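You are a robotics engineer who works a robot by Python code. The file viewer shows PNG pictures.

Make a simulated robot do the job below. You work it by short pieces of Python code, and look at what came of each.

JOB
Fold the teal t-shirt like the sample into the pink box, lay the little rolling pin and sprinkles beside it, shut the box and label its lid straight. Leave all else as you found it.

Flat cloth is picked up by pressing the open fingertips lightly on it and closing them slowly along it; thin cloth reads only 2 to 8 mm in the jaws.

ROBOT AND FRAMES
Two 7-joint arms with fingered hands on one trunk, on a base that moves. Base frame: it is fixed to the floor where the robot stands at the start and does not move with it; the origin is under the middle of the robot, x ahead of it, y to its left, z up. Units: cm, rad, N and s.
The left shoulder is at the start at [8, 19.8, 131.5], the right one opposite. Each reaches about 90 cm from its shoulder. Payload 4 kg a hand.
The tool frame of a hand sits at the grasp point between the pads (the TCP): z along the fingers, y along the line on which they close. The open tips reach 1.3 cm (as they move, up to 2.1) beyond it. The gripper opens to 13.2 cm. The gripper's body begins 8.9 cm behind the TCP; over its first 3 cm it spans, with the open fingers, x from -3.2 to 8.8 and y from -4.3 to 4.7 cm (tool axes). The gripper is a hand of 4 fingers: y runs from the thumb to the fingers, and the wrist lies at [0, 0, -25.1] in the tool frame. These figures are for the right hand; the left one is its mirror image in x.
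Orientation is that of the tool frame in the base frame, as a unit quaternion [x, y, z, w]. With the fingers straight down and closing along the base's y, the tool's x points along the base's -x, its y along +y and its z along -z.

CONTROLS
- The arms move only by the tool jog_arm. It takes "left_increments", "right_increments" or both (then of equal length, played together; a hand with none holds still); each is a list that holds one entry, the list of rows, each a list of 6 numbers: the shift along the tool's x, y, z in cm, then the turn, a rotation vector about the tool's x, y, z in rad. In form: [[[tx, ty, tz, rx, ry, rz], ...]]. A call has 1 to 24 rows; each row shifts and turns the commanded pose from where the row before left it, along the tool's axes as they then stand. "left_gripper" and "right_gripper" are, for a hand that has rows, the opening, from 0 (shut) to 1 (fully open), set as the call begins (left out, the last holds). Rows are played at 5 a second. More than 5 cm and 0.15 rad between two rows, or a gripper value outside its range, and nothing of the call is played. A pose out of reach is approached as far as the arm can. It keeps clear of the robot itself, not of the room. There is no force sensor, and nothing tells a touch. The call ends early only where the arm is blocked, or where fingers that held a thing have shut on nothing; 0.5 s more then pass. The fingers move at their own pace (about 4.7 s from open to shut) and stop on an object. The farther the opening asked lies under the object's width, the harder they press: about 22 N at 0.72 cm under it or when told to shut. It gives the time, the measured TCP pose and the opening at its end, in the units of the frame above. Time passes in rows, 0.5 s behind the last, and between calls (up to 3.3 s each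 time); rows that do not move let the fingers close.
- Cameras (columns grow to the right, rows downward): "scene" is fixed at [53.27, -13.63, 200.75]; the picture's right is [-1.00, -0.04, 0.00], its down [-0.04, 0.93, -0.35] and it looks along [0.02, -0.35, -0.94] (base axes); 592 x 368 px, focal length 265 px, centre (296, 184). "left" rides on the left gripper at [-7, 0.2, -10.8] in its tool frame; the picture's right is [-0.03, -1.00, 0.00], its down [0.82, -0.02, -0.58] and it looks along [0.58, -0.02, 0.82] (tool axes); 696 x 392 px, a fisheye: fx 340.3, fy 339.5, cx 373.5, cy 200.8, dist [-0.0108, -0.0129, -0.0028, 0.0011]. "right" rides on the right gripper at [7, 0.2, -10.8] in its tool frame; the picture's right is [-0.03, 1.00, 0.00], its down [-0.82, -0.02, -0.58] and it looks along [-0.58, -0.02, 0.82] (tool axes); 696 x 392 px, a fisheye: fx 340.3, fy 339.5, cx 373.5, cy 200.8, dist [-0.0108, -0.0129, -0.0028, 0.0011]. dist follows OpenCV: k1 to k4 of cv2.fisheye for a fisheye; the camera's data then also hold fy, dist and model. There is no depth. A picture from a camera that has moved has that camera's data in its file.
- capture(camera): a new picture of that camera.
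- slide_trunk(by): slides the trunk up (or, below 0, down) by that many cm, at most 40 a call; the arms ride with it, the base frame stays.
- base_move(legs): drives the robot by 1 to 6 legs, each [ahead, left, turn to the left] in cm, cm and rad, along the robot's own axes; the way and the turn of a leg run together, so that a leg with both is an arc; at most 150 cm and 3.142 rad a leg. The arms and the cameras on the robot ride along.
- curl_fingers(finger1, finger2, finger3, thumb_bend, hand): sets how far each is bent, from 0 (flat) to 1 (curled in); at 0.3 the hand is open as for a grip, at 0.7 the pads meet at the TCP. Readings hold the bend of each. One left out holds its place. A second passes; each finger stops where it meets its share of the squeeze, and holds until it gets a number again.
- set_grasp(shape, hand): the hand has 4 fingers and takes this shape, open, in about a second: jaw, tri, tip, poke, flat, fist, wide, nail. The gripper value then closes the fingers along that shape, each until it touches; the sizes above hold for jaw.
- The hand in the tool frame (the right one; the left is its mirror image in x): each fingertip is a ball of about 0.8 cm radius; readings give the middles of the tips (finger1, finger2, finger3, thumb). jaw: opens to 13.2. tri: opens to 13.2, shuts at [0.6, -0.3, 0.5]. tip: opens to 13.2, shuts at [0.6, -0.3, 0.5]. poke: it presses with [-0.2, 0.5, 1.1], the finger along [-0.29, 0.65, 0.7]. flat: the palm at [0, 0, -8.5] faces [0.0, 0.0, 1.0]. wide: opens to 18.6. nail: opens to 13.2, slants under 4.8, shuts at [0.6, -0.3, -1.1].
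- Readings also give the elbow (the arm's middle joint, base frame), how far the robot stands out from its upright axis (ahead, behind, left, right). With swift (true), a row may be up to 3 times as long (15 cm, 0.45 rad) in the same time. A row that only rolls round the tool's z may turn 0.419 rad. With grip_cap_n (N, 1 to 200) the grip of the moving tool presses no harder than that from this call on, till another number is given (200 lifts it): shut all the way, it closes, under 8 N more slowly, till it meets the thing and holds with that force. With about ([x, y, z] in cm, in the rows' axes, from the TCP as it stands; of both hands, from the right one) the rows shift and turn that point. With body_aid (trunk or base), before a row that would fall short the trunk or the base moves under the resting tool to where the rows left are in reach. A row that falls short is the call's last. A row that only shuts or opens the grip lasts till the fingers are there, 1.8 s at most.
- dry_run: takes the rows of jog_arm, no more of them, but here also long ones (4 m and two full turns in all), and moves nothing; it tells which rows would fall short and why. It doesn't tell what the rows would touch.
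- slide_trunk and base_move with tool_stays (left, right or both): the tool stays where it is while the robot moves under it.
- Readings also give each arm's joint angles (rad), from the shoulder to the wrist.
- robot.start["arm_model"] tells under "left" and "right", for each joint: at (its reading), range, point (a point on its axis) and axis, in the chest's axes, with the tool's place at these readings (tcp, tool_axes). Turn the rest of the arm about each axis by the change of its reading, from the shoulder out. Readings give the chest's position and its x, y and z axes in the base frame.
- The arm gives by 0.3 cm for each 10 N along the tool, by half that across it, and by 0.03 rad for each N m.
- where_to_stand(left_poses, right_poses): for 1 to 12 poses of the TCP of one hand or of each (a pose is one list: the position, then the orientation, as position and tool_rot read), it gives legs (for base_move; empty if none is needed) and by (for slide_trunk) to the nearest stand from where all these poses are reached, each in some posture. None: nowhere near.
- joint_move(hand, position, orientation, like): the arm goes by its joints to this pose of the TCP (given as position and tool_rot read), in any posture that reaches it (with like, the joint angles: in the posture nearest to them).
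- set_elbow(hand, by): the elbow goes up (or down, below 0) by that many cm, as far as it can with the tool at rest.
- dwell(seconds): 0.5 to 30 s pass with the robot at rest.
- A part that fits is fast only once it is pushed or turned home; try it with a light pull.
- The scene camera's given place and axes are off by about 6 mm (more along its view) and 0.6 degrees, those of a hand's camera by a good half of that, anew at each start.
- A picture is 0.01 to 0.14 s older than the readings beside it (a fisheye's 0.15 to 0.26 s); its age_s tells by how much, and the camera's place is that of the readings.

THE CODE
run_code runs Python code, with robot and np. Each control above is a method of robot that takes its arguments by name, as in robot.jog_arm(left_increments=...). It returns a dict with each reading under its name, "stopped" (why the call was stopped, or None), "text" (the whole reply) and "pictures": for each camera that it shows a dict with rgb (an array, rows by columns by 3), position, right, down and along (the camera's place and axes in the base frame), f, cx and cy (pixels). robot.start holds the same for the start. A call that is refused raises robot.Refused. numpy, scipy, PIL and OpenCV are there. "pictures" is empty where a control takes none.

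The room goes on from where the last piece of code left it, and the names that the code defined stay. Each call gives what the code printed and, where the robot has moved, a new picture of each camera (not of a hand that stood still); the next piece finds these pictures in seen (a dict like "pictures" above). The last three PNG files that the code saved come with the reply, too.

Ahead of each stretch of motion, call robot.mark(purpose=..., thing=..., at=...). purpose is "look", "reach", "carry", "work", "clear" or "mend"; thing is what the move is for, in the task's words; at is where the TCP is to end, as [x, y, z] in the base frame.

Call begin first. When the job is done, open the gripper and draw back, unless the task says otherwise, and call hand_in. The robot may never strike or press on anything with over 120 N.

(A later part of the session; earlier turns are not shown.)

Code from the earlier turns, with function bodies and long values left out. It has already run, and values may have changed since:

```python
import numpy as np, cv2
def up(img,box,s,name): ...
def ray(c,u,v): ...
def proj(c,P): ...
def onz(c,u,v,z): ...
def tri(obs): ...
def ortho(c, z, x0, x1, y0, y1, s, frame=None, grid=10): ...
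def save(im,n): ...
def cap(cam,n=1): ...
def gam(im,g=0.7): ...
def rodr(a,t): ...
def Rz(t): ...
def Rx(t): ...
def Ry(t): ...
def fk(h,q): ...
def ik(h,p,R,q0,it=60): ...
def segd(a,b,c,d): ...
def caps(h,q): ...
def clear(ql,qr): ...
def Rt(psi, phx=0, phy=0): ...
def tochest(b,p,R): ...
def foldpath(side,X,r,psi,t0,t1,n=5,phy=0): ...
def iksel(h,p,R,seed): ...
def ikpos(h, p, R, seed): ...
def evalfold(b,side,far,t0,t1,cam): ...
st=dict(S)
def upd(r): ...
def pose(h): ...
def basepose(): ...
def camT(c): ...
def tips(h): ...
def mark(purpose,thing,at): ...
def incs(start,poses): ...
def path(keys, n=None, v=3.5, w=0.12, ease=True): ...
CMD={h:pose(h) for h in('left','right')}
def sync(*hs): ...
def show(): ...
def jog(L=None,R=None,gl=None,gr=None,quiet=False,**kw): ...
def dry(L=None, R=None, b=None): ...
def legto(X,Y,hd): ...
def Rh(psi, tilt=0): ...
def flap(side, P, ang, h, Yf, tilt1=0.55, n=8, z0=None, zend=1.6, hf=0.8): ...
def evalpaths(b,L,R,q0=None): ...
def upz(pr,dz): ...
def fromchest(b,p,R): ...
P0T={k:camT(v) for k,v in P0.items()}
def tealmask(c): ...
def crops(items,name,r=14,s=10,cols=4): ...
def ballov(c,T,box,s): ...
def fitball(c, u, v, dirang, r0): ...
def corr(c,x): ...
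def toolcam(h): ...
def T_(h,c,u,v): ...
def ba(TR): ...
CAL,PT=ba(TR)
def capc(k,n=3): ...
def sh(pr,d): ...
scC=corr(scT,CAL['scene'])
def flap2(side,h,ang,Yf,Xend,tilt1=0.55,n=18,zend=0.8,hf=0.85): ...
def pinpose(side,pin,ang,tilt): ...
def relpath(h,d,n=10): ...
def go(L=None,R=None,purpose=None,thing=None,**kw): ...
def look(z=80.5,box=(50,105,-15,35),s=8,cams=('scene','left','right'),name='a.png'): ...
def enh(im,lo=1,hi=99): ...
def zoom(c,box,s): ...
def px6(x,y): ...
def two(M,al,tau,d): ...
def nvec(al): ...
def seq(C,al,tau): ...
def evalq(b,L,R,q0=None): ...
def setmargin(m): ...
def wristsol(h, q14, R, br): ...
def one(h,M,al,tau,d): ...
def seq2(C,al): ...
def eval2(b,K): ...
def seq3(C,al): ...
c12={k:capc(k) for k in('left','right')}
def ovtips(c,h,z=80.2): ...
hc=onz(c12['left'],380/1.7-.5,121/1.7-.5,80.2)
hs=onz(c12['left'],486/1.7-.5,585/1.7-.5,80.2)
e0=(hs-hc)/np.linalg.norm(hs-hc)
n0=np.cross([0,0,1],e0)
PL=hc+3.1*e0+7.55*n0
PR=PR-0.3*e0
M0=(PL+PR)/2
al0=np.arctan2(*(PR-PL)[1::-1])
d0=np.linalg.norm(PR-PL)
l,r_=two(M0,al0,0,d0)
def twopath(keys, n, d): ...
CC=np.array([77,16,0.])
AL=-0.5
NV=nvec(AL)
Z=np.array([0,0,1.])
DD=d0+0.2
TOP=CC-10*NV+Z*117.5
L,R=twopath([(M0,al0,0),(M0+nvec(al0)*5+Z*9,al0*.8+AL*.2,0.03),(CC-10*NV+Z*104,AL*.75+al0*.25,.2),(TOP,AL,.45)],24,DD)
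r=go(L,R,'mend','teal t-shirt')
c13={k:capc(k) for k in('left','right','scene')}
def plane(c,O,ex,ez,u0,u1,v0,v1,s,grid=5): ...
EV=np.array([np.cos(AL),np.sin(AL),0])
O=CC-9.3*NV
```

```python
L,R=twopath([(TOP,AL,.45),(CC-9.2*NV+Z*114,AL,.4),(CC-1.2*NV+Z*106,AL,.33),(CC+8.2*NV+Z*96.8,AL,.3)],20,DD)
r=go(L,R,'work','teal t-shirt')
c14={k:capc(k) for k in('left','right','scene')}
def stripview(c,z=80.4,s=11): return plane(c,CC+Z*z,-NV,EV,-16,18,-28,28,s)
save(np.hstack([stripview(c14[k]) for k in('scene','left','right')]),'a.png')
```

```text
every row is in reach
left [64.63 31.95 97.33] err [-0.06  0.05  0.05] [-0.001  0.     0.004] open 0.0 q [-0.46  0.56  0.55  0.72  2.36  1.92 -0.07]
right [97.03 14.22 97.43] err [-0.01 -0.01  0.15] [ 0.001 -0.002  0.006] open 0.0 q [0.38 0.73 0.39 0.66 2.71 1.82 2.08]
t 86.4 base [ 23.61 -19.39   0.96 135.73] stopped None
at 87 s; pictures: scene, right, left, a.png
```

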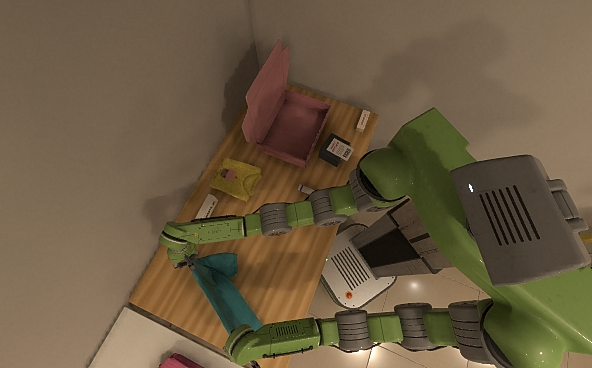

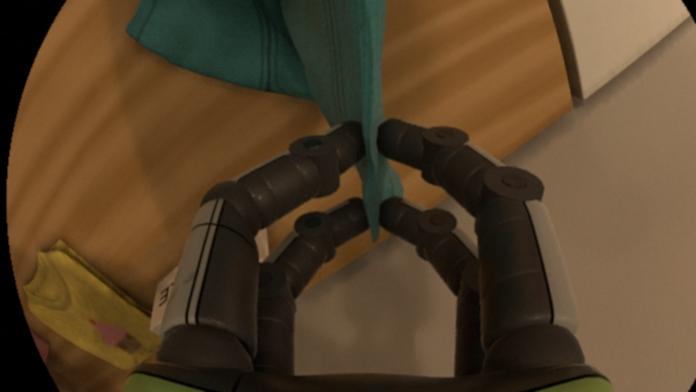

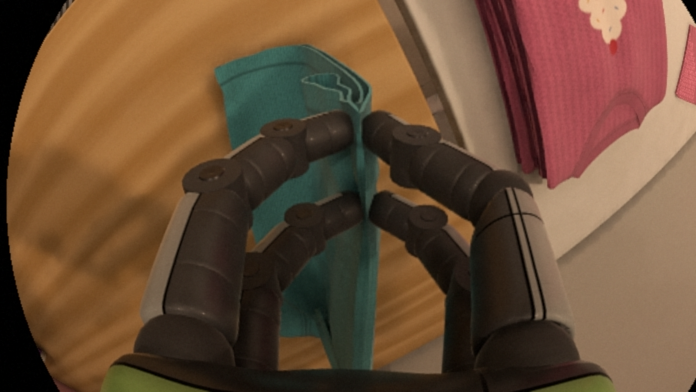

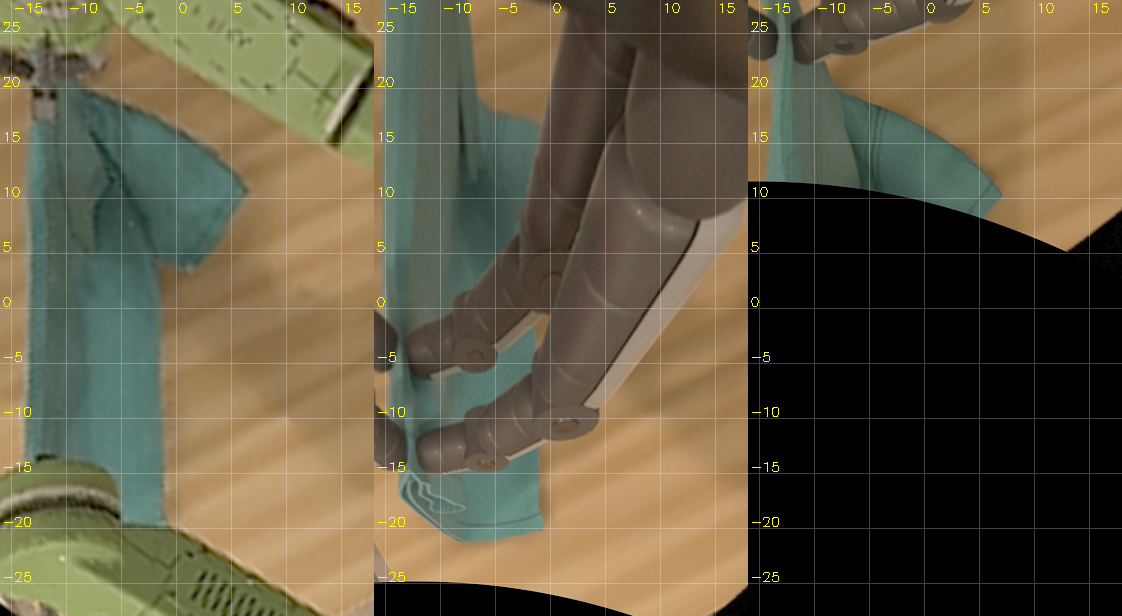

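```python
L,R=twopath([(CC+8.2*NV+Z*96.8,AL,.3),(CC+4.7*NV+Z*95.9,AL,.3),(CC+0*NV+Z*90.8,AL,.3),(CC-4.4*NV+Z*85.3,AL,.3),(CC-6.4*NV+Z*82.4,AL,.3)],20,DD)
r=go(L,R,'work','teal t-shirt')
c15={k:capc(k) for k in('left','right','scene')}
save(np.hstack([stripview(c15[k],80.8) for k in('scene','left','right')]),'a.png')
```

```text
every row is in reach
left [57.63 19.08 82.94] err [-0.06 -0.01  0.06] [-0.003 -0.001  0.004] open 0.0 q [-0.64  0.07  0.55  1.06  2.4   1.75  0.21]
right [89.99  1.39 83.03] err [-0.04 -0.03  0.15] [ 0.001 -0.002  0.004] open 0.0 q [0.54 0.16 0.48 1.03 2.8  1.71 1.96]
t 91.2 base [ 23.61 -19.39   0.96 135.73] stopped None
at 91 s; pictures: scene, right, left, a.png
```

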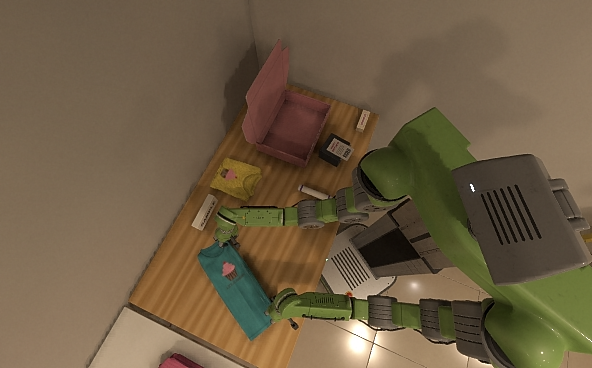

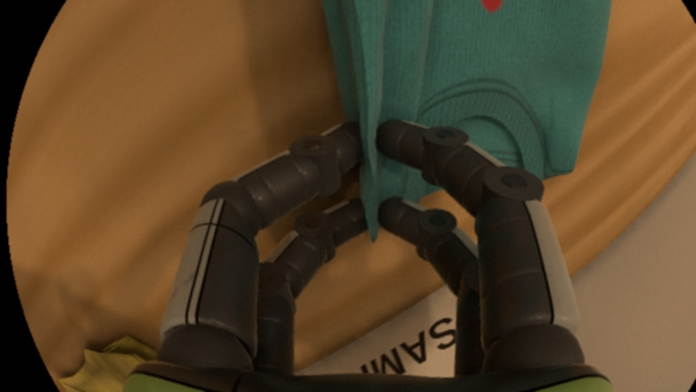

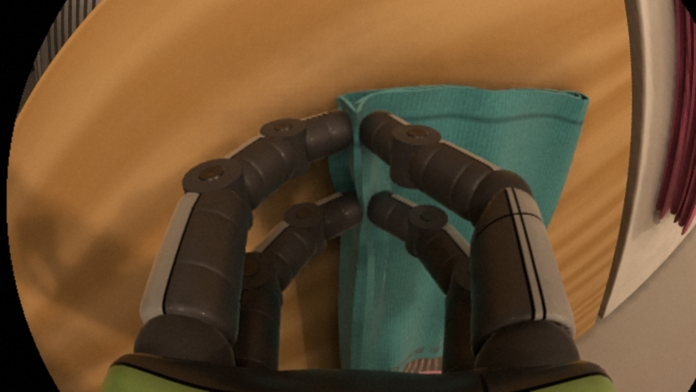

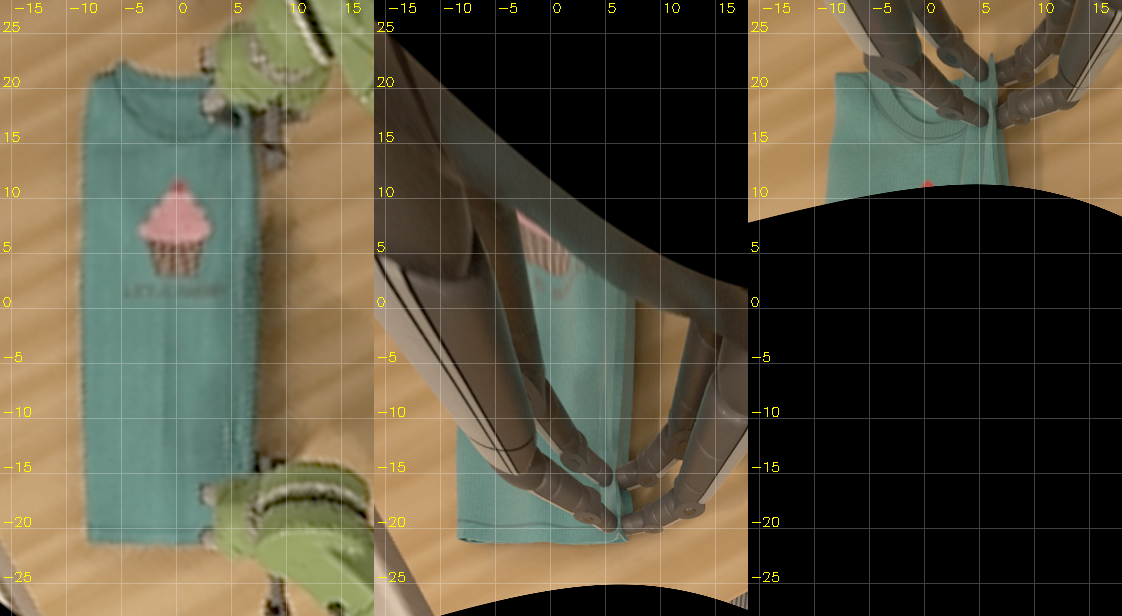

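```python
L,R=twopath([(CC-6.4*NV+Z*82.4,AL,.3),(CC-9*NV+Z*82.6,AL,.2),(CC-12*NV+Z*84,AL,.1),(CC-12.5*NV+Z*89,AL,0)],12,DD)
L=[CMD['left']]*2+L;R=[CMD['right']]*2+R
r=go(L,R,'clear','teal t-shirt',gl=3/13.2,gr=3/13.2)
c16={k:capc(k) for k in('left','right','scene')}
save(np.hstack([stripview(c16[k],80.8) for k in('scene','left','right')]),'a.png')
```

```text
every row is in reach
left [54.8  13.87 89.65] err [-0.04  0.    0.15] [ 0.004 -0.002  0.003] open 3.1 q [-0.62  0.02  0.81  1.01  2.28  2.32 -0.13]
right [87.1  -3.82 89.62] err [-0.08 -0.01  0.12] [ 0.006 -0.     0.003] open 2.91 q [0.52 0.11 0.74 0.97 2.31 2.3  1.67]
t 95.0 base [ 23.61 -19.39   0.96 135.73] stopped None
at 95 s; pictures: scene, right, left, a.png
```

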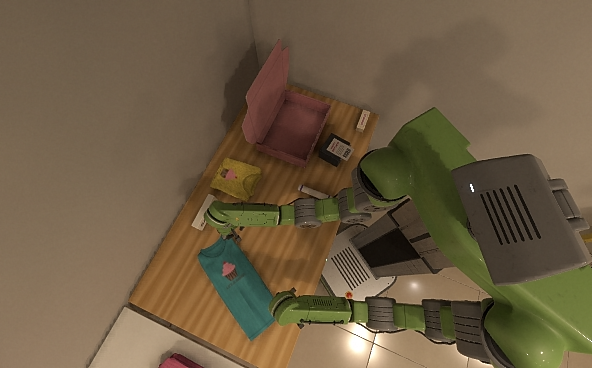

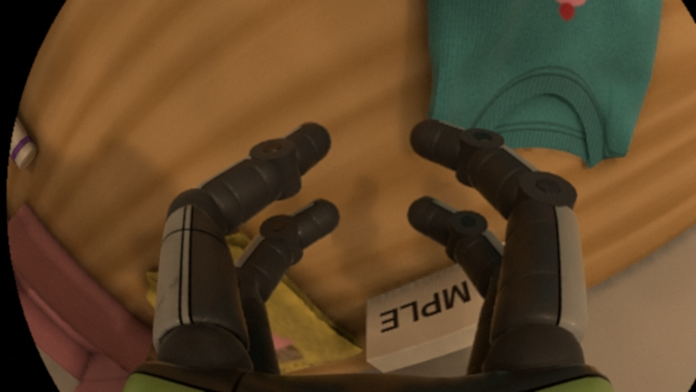

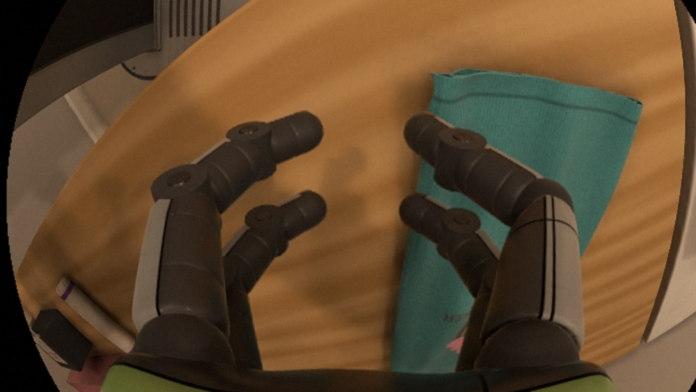

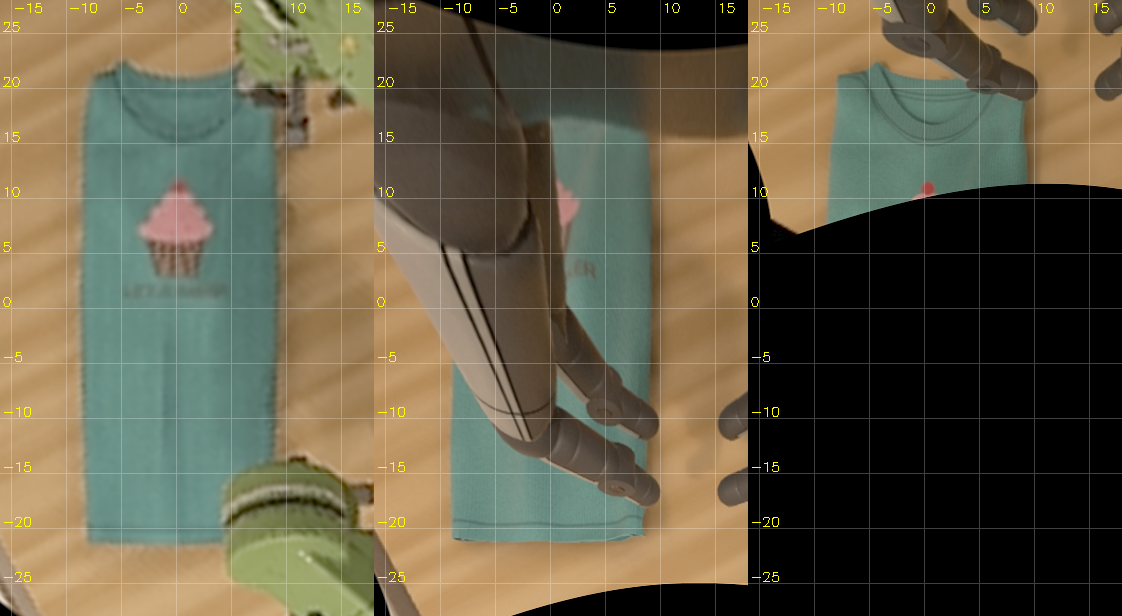

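```python
cR=corr(P0T['right'],CAL['right'])
print('leg foot L',onz(cR,578,140,0).round(1),onz(cR,585,150,0).round(1),'leg foot R',onz(cR,207,28,0).round(1),onz(cR,207,38,0).round(1))
# finger outline in the tool frame (near finger plane x=1.8)
tc=corr(toolcam('right'),CAL['right'])
def onx(u,v,x=1.8):
    o,d=ray(tc,u,v);return (o+d*(x-o[0])/d[0]).round(2)
print('shut',[onx(*p) for p in[(440,140),(512,190),(543,195),(566,250),(580,320),(530,345)]])
print('open3',[onx(*p) for p in[(478,142),(547,195),(576,205),(585,250),(585,320)]])
def side2(M,al,tau,half,out=0.1):
    # ridge along n(al); closing along e(al); tau>0 leans the wrists toward -e
    n=nvec(al);o=[]
    for sg in(1,-1):
        R=Rz(al)@Ry(-tau)@Rx(-sg*out)@Rh(np.pi/2);o.append((np.array(M,float)+sg*half*n-R[:,2]*.5,R))
    return o
def sidepath(keys,n,half,out=0.1):
    kk=[(np.array(M,float),Rz(al)@Ry(-tau)) for M,al,tau in keys];L=[];R=[]
    for M,Q in path(kk,n=n):
        al=np.arctan2(-Q[0,1],Q[1,1]);tau=np.arctan2(Q[2,0],Q[2,2]);l,r=side2(M,al,tau,half,out);L.append(l);R.append(r)
    return L,R
MP=CC-0.2*NV+0*EV+Z*81
for b in [(30,-2,0,136),(32,-2,0.0,136),(30,-2,-0.1,136),(30,-4,0.15,136),(27,-2,0,138)]:
  for out in(0.08,0.12):
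    L,R=sidepath([(MP+Z*7,AL,0),(MP,AL,0),(MP+Z*12,AL,.1),(MP+Z*23,AL,.3)],10,6.3,out)
    print(b,out,np.round(evalq(b,L,R)[:4],2));dry(L,R,b)
```

```text
leg foot L [45.7 47.2 -0. ] [47.9 53.   0. ] leg foot R [ 49.3 -87.    0. ] [ 52.6 -86.4   0. ]
shut [array([1.8 , 2.68, 0.39]), array([ 1.8 ,  4.36, -3.14]), array([ 1.8 ,  5.32, -3.44]), array([ 1.8 ,  4.98, -5.87]), array([ 1.8 ,  4.43, -7.98]), array([ 1.8 ,  3.11, -8.36])]
open3 [array([1.8 , 4.15, 0.22]), array([ 1.8 ,  5.46, -3.44]), array([ 1.8 ,  6.28, -4.01]), array([ 1.8 ,  5.56, -5.94]), array([ 1.8 ,  4.55, -8.01])]
(30, -2, 0, 136) 0.08 [0.01 3.24 0.27 6.46]
every row is in reach
(30, -2, 0, 136) 0.12 [0.01 4.37 0.24 6.73]
every row is in reach
(32, -2, 0.0, 136) 0.08 [0.01 3.15 0.27 5.11]
every row is in reach
(32, -2, 0.0, 136) 0.12 [0.01 4.21 0.23 5.31]
every row is in reach
(30, -2, -0.1, 136) 0.08 [0.01 2.91 0.25 4.79]
every row is in reach
(30, -2, -0.1, 136) 0.12 [0.01 3.93 0.22 5.08]
every row is in reach
(30, -4, 0.15, 136) 0.08 [0.01 3.16 0.29 9.03]
every row is in reach
(30, -4, 0.15, 136) 0.12 [0.01 4.28 0.26 9.37]
every row is in reach
(27, -2, 0, 138) 0.08 [0.01 3.31 0.21 8.59]
every row is in reach
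(27, -2, 0, 138) 0.12 [0.01 4.53 0.18 8.95]
every row is in reach
at 95 s; pictures: scene
```

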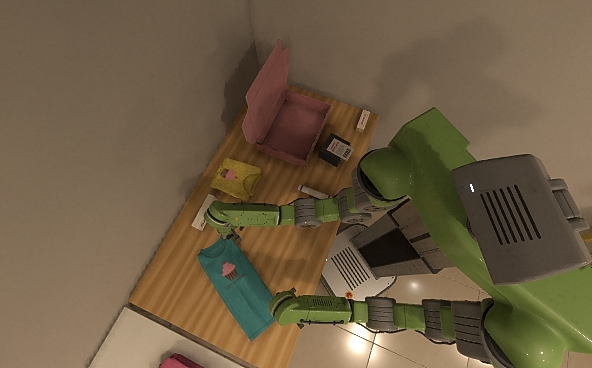

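```python
bt=(29,-4,0.1,135.7);b0=basepose()
def rel(b,pr):
    pc,Rc=tochest(b,*pr);return (Rz(b0[2])@pc+[b0[0],b0[1],b0[3]],Rz(b0[2])@Rc)
bs=[tuple(np.array(b0)+(np.array(bt)-b0)*s) for s in np.linspace(.1,1,8)]
l,r_=side2(MP+Z*6,AL,0,6.3,0.08)
L=[rel(b,pose('left')) for b in bs]+[rel(bt,x) for x in path([pose('left'),l],n=8)]
R=[rel(b,pose('right')) for b in bs]+[rel(bt,x) for x in path([pose('right'),r_],n=8)]
print(evalq(b0,L,R));r=dry(L,R)
if 'every row' in r['text']:
    mark('reach','teal t-shirt',pose('right')[0])
    r=upd(robot.base_move(legs=[legto(*bt[:3])],tool_stays='both'));sync();show()
    if not r['stopped']:
        r=go(path([CMD['left'],l],n=15),path([CMD['right'],r_],n=15),'reach','teal t-shirt',gl=5.5/13.2,gr=5.5/13.2)
        c17={k:capc(k) for k in('left','right','scene')}
        save(np.hstack([stripview(c17[k],80.6) for k in('scene','left','right')]),'a.png')
```

```text
(np.float64(0.010897301034544095), np.float64(3.418394115021723), np.float64(0.39020198616511736), np.float64(6.440776249454349), {'left': array([ 0.04237593,  0.00583104,  0.94150582,  0.75555951,  2.43994395,
        2.18215089, -1.3980585 ]), 'right': array([-0.64157667,  0.03730429,  0.81242712,  0.90200938,  2.47179801,
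        2.06493096,  0.54849104])})
every row is in reach
left [54.75 14.41 89.58] err [0. 0. 0.] [0. 0. 0.] open 3.1 q [-0.22 -0.89  0.85  1.93  2.22  2.41  0.27]
right [87.22 -3.11 89.73] err [0. 0. 0.] [0. 0. 0.] open 2.91 q [-0.28  0.35  0.57  0.83  2.38  2.18  1.69]
t 102.5 base [ 2.893e+01 -3.480e+00  1.000e-01  1.361e+02] stopped None
every row is in reach
left [80.02 21.17 87.52] err [ 0.07 -0.22  0.02] [-0.002  0.003  0.004] open 5.5 q [ 0.03  0.02  0.88  0.82  2.42  2.21 -1.4 ]
right [73.88 10.08 87.48] err [ 0.02 -0.18 -0.02] [-0.001 -0.002 -0.003] open 5.41 q [-0.64  0.03  0.77  0.96  2.46  2.08  0.54]
t 106.7 base [ 2.893e+01 -3.480e+00  1.000e-01  1.361e+02] stopped None
at 107 s; pictures: scene, right, left, a.png
```

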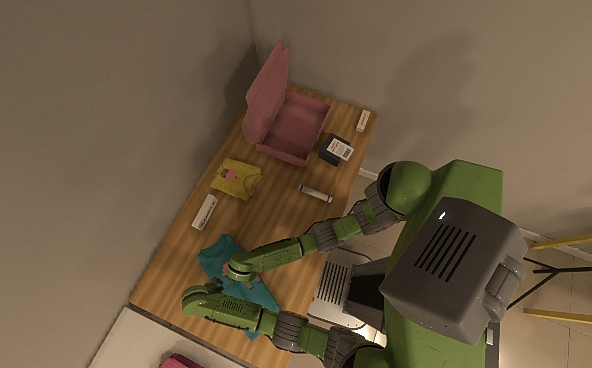

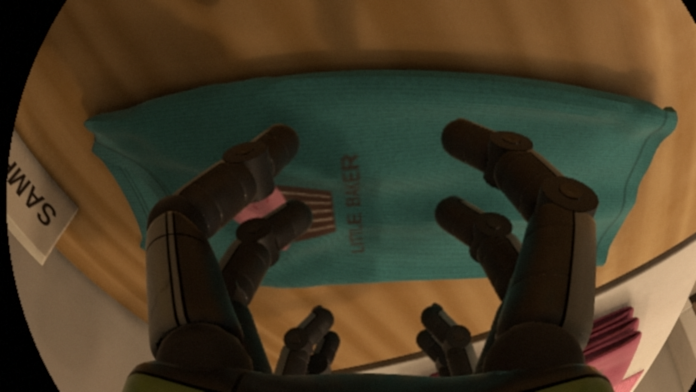

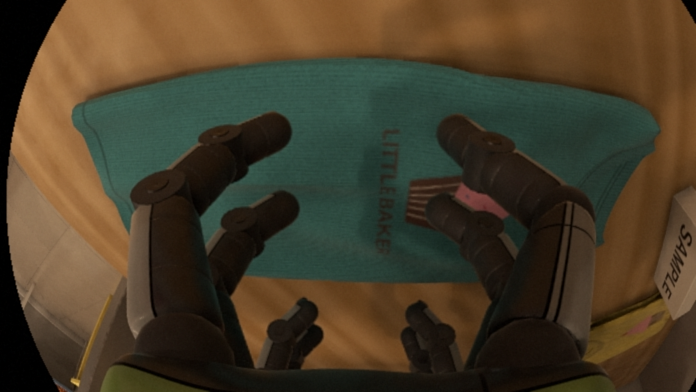

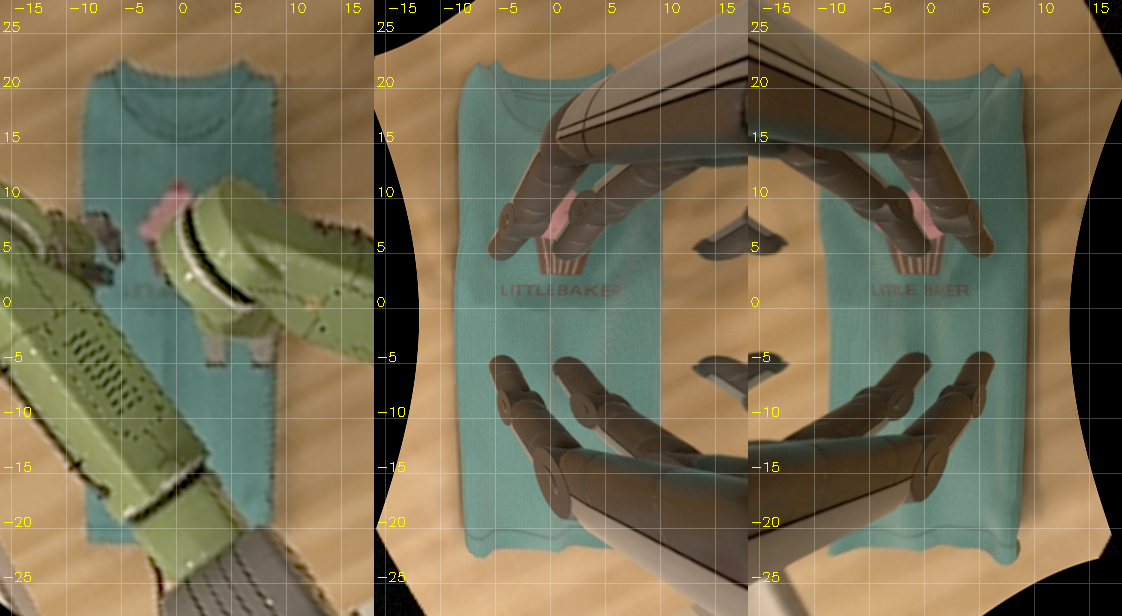

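```python
HALF=6.1;MP=CC-0.3*NV+0.2*EV+Z*80.95
l,r_=side2(MP,AL,0,HALF,0.08)
r=go(path([CMD['left'],l],n=7),path([CMD['right'],r_],n=7),'reach','teal t-shirt')
print(tips('left').round(2),tips('right').round(2))
if r and all(0.12<pose(h)[0][2]-CMD[h][0][2]<0.65 for h in('left','right')):
    mark('work','teal t-shirt',r_[0])
    jog([l]*11,[r_]*11,gl=0,gr=0)
    print(st['left_fingertips'],st['right_fingertips'])
```

```text
every row is in reach
left [80.04 20.81 81.78] err [ 0.06 -0.22  0.33] [ 0.002 -0.002  0.006] open 5.54 q [ 0.02  0.09  0.7   0.8   2.55  1.99 -1.28]
right [74.12 10.13 81.71] err [ 0.03 -0.12  0.26] [ 0.    -0.004 -0.003] open 5.41 q [-0.63  0.11  0.6   0.91  2.57  1.86  0.65]
t 108.5 base [ 2.8920e+01 -3.4900e+00  1.0000e-01  1.3612e+02] stopped None
[[77.77 24.02 81.22]
 [76.02 20.88 81.46]
 [82.22 17.51 81.46]
 [84.04 20.77 81.14]] [[70.22 10.33 81.08]
 [71.85 13.42 81.37]
 [78.02  9.99 81.32]
 [76.34  6.86 81.01]]
left [80.15 20.77 81.83] err [ 0.18 -0.26  0.38] [ 0.001 -0.     0.004] open 0.1 q [ 0.02  0.09  0.7   0.8   2.55  1.99 -1.28]
right [74.18 10.13 81.78] err [ 0.1  -0.13  0.33] [ 0.    -0.007 -0.001] open 0.0 q [-0.63  0.1   0.6   0.91  2.57  1.86  0.64]
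t 113.4 base [ 2.8920e+01 -3.4900e+00  1.0000e-01  1.3611e+02] stopped None
[[-1.72, 1.27, 0.54], [1.79, 1.08, 0.7], [1.73, -0.87, 0.54], [-1.82, -0.68, 0.53]] [[1.84, 1.32, 0.54], [-1.81, 0.92, 0.7], [-1.81, -1.02, 0.59], [1.85, -0.42, 0.65]]
at 114 s; pictures: scene, right, left
```

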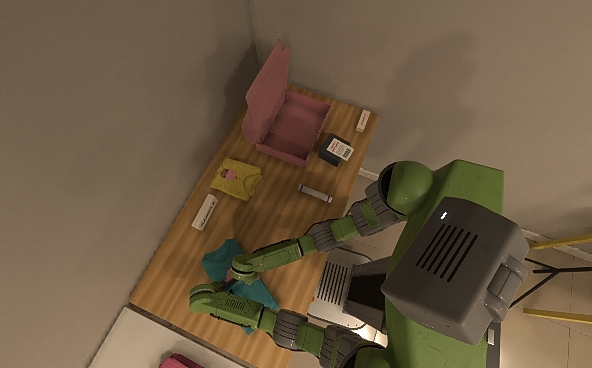

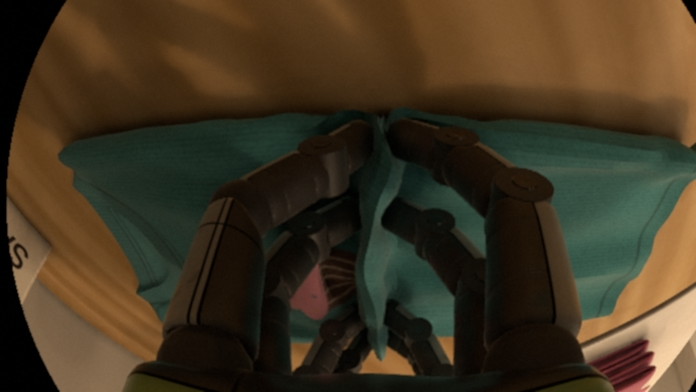

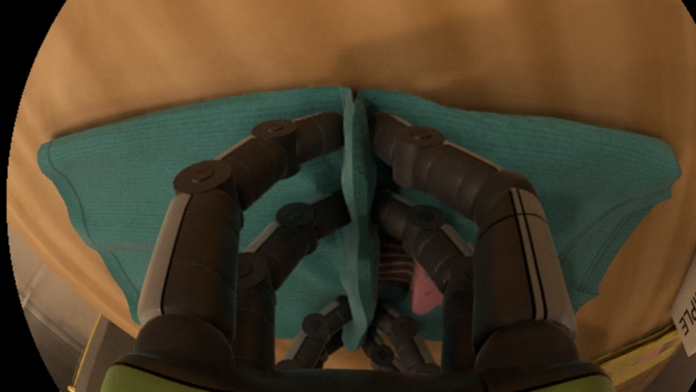

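```python
bc=basepose();Mc=fromchest((*bc[:3],0),(57,-9,104.5),np.eye(3))[0];print(Mc)
L1,R1=sidepath([(MP,AL,0),(MP+Z*11,AL,.05),(MP+Z*21.5,AL+.05,.25),((MP+Mc)/2*[1,1,0]+Z*104.3,(AL+bc[2])/2,.38),(Mc,bc[2],.45)],30,HALF,0.08)
print(evalq(bc,L1,R1))
bb=(31,-48,0,142.6)
L2,R2=sidepath([((88,-57.3,111),0,.45),((93.5,-57.3,108),0,.45),((93.5,-57.3,101),0,.4),((86,-57.3,91),0,.2),((78.2,-57.3,82.6),0,0),((77,-57.3,84.5),0,-.35)],16,HALF,0.08)
print(evalq(bb,L2,R2));dry(L2,R2,bb)
r=go(L1,R1,'work','teal t-shirt')
print(st['left_fingertips'],st['right_fingertips'])
```

```text
[ 86.53289867  -6.80801113 104.5       ]
(np.float64(0.01654230772266338), np.float64(3.157134344285499), np.float64(0.28356883446300607), np.float64(8.167325468296752), {'left': array([-0.49855612,  0.04113846,  0.9115827 ,  1.24163037,  2.23028417,
        2.19104167, -0.34778227]), 'right': array([-0.06533432, -0.32133036,  1.29697885,  1.1739258 ,  2.47952704,
        2.09591973, -0.64872457])})
(np.float64(0.013123938802964447), np.float64(4.278267346143132), np.float64(0.16518547374603632), np.float64(8.921746727713312), {'left': array([-0.42097186,  0.47903362,  0.34282772,  0.51819161,  2.69627303,
        1.99619026, -0.24300367]), 'right': array([-0.04712229,  0.15936206,  0.6860849 ,  0.53992678,  2.49344411,
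        2.15030112, -0.68637403])})
every row is in reach
every row is in reach
left [ 85.72  -0.9  104.85] err [ 0.01 -0.18 -0.1 ] [0.001 0.001 0.001] open 0.1 q [-0.5   0.03  0.91  1.25  2.23  2.18 -0.35]
right [ 86.91 -13.12 104.86] err [-0.01 -0.18 -0.09] [-0.     0.002  0.001] open 0.0 q [-0.07 -0.31  1.25  1.23  2.46  2.12 -0.66]
t 123.9 base [ 2.8930e+01 -3.4800e+00  1.0000e-01  1.3644e+02] stopped None
[[-1.75, 1.22, 0.39], [1.82, 0.87, 0.65], [1.73, -0.87, 0.54], [-1.71, -0.65, 0.48]] [[1.88, 1.17, 0.5], [-1.75, 0.77, 0.6], [-1.78, -0.96, 0.72], [1.81, -0.32, 0.62]]
at 124 s; pictures: scene, right, left
```

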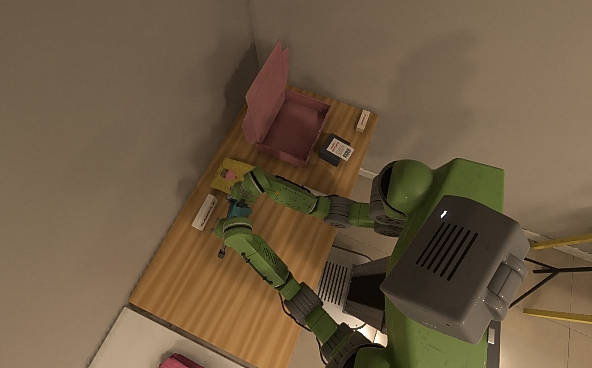

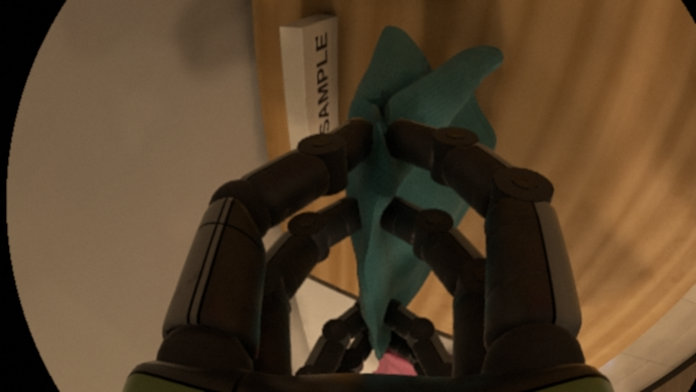

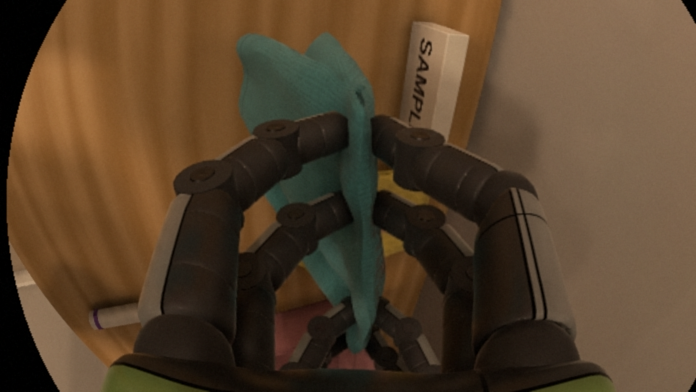

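```python
c18={k:capc(k) for k in('left','right','scene')}
for h,u,v in[('left',243,38),('left',325,35),('left',241,105),('right',502,55),('right',392,27),('right',495,140)]:
    print(h,u,v,onz(c18[h],u,v,85).round(1))
save(np.hstack([zoom(c18['left'],(220,20,420,380),2.8),zoom(c18['right'],(320,10,520,370),2.8)]),'a.png')
mark('carry','teal t-shirt',pose('right')[0]+[0,0,6.3])
r=upd(robot.slide_trunk(by=6.3));sync();show()
```

```text
left 243 38 [83.5  1.1 85. ]
left 325 35 [90.8  0.9 85. ]
left 241 105 [83.1 -5.1 85. ]
right 502 55 [ 84.4 -14.4  85. ]
right 392 27 [ 94.6 -14.7  85. ]
right 495 140 [83.1 -6.2 85. ]
left [ 85.79  -0.9  111.14] err [0. 0. 0.] [0. 0. 0.] open 0.1 q [-0.5   0.02  0.94  1.23  2.24  2.18 -0.34]
right [ 86.95 -13.1  111.07] err [0. 0. 0.] [0. 0. 0.] open 0.0 q [-0.07 -0.35  1.33  1.16  2.48  2.08 -0.64]
t 125.8 base [ 2.8920e+01 -3.4900e+00  1.0000e-01  1.4246e+02] stopped None
at 126 s; pictures: scene, right, left, a.png
```

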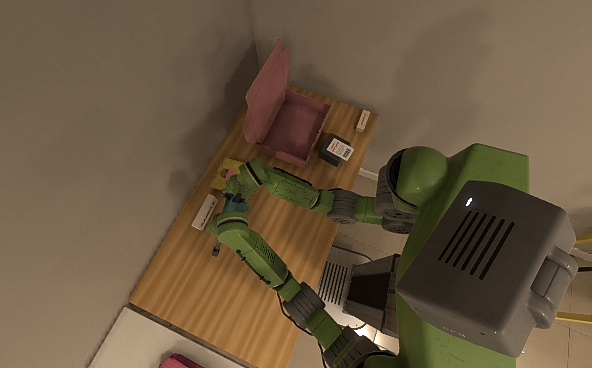

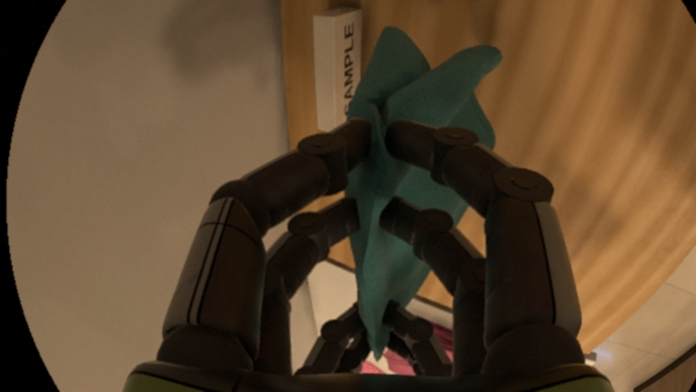

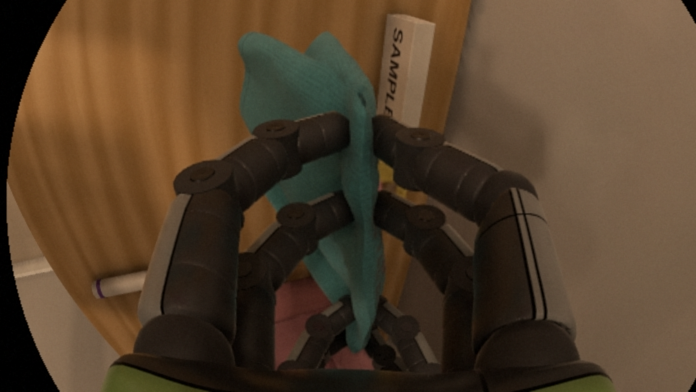

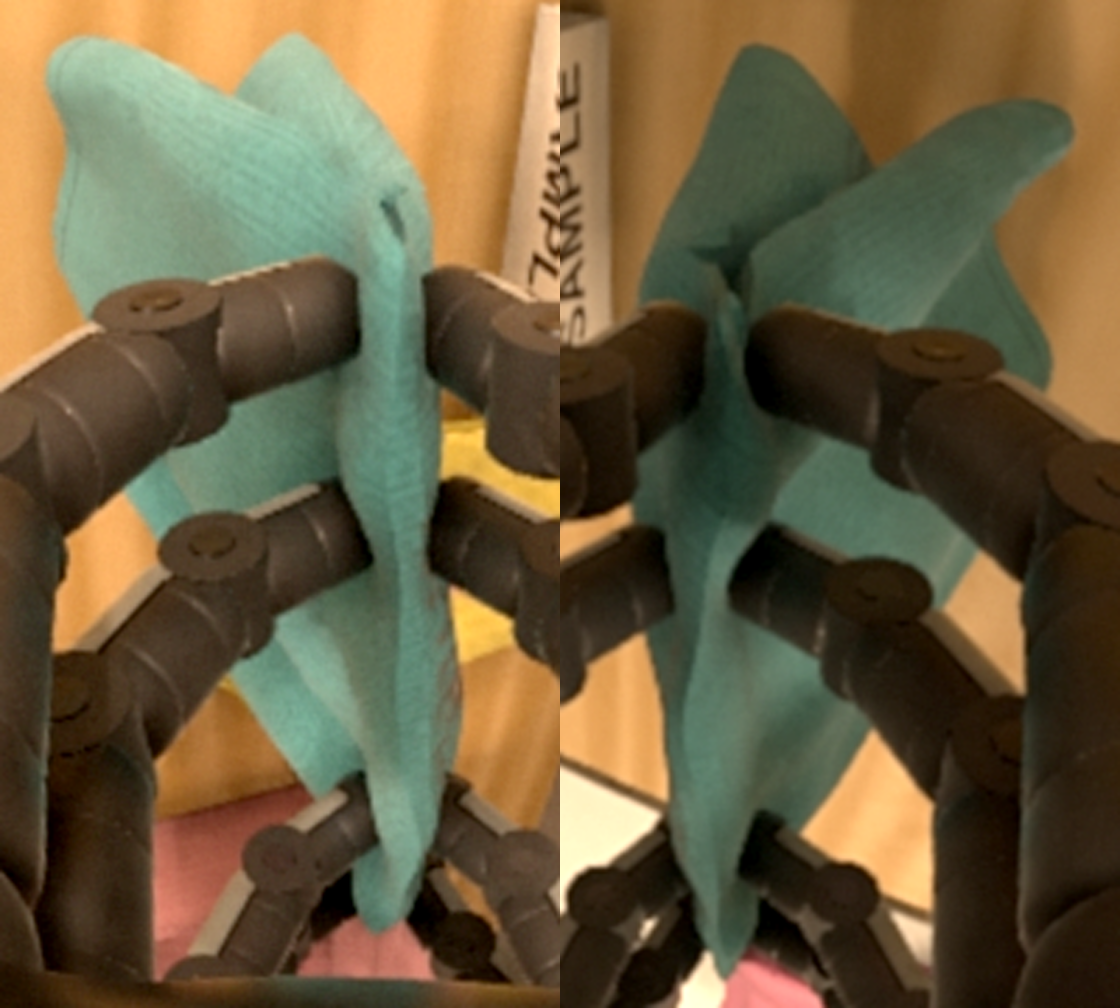

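```python
mark('carry','teal t-shirt',(86.5,-57.2,111))
r=upd(robot.base_move(legs=[legto(29.3,-48,0)]));sync();show()
c19={k:capc(k) for k in('left','right','scene')}
```

```text
left [ 86.53 -51.06 111.2 ] err [0. 0. 0.] [0. 0. 0.] open 0.1 q [-0.5   0.02  0.94  1.23  2.24  2.18 -0.34]
right [ 86.53 -63.33 111.11] err [0. 0. 0.] [0. 0. 0.] open 0.0 q [-0.07 -0.35  1.33  1.16  2.48  2.08 -0.64]
t 129.8 base [ 2.9260e+01 -4.8690e+01  1.0000e-02  1.4246e+02] stopped None
at 130 s; pictures: scene, right, left
```

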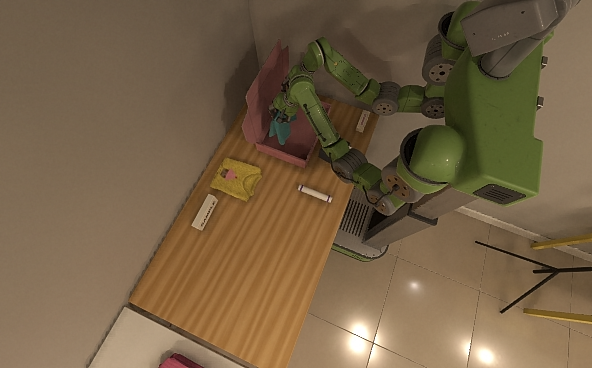

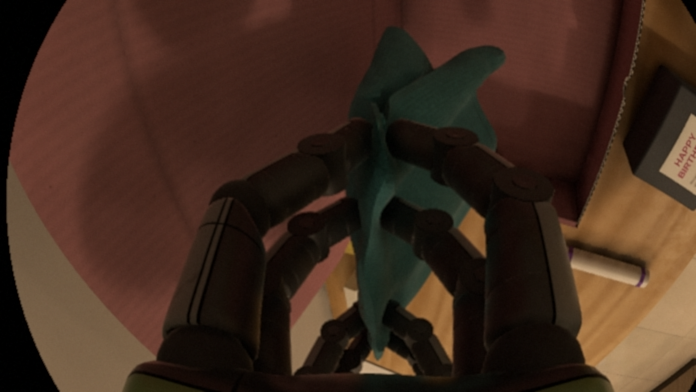

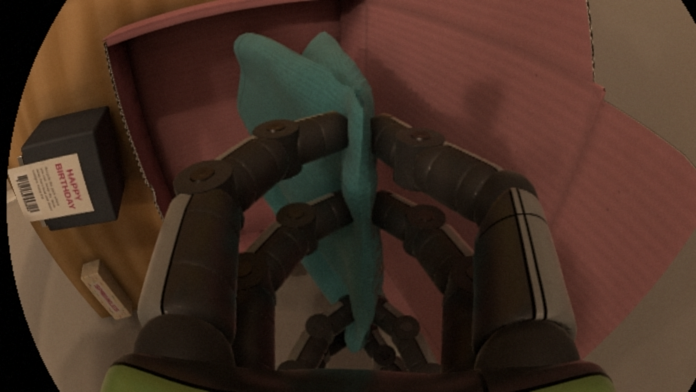

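```python
up(gam(c19['left']['rgb'],.5),(0,0,696,392),1.9,'a.png')
up(gam(c19['right']['rgb'],.5),(0,0,696,392),1.9,'b.png')
print('FLt',tri([(c19['left'],106,42),(c19['right'],577,224),(scC,*px6(640,785))]))
print('pin near end',tri([(c19['right'],645,277),(scC,*px6(787,1018))]))
print('lid corner L',tri([(c19['left'],604,90),(scC,*px6(290,462))]))
print('back-left top',tri([(c19['left'],341,2),(scC,*px6(335,680))]))
up(gam(c19['scene']['rgb'],.6),(225,30,345,180),7,'c.png')
```

```text
FLt (array([ 71.22, -46.34,  87.95]), [np.float64(0.34), np.float64(0.21), np.float64(0.54)])
pin near end (array([ 53.28, -35.14,  81.5 ]), [np.float64(0.13), np.float64(0.13)])
lid corner L (array([ 97.53, -47.21, 114.15]), [np.float64(0.39), np.float64(0.39)])
back-left top (array([ 97.61, -47.39,  83.74]), [np.float64(1.32), np.float64(1.32)])
at 130 s; pictures: a.png, b.png, c.png
```

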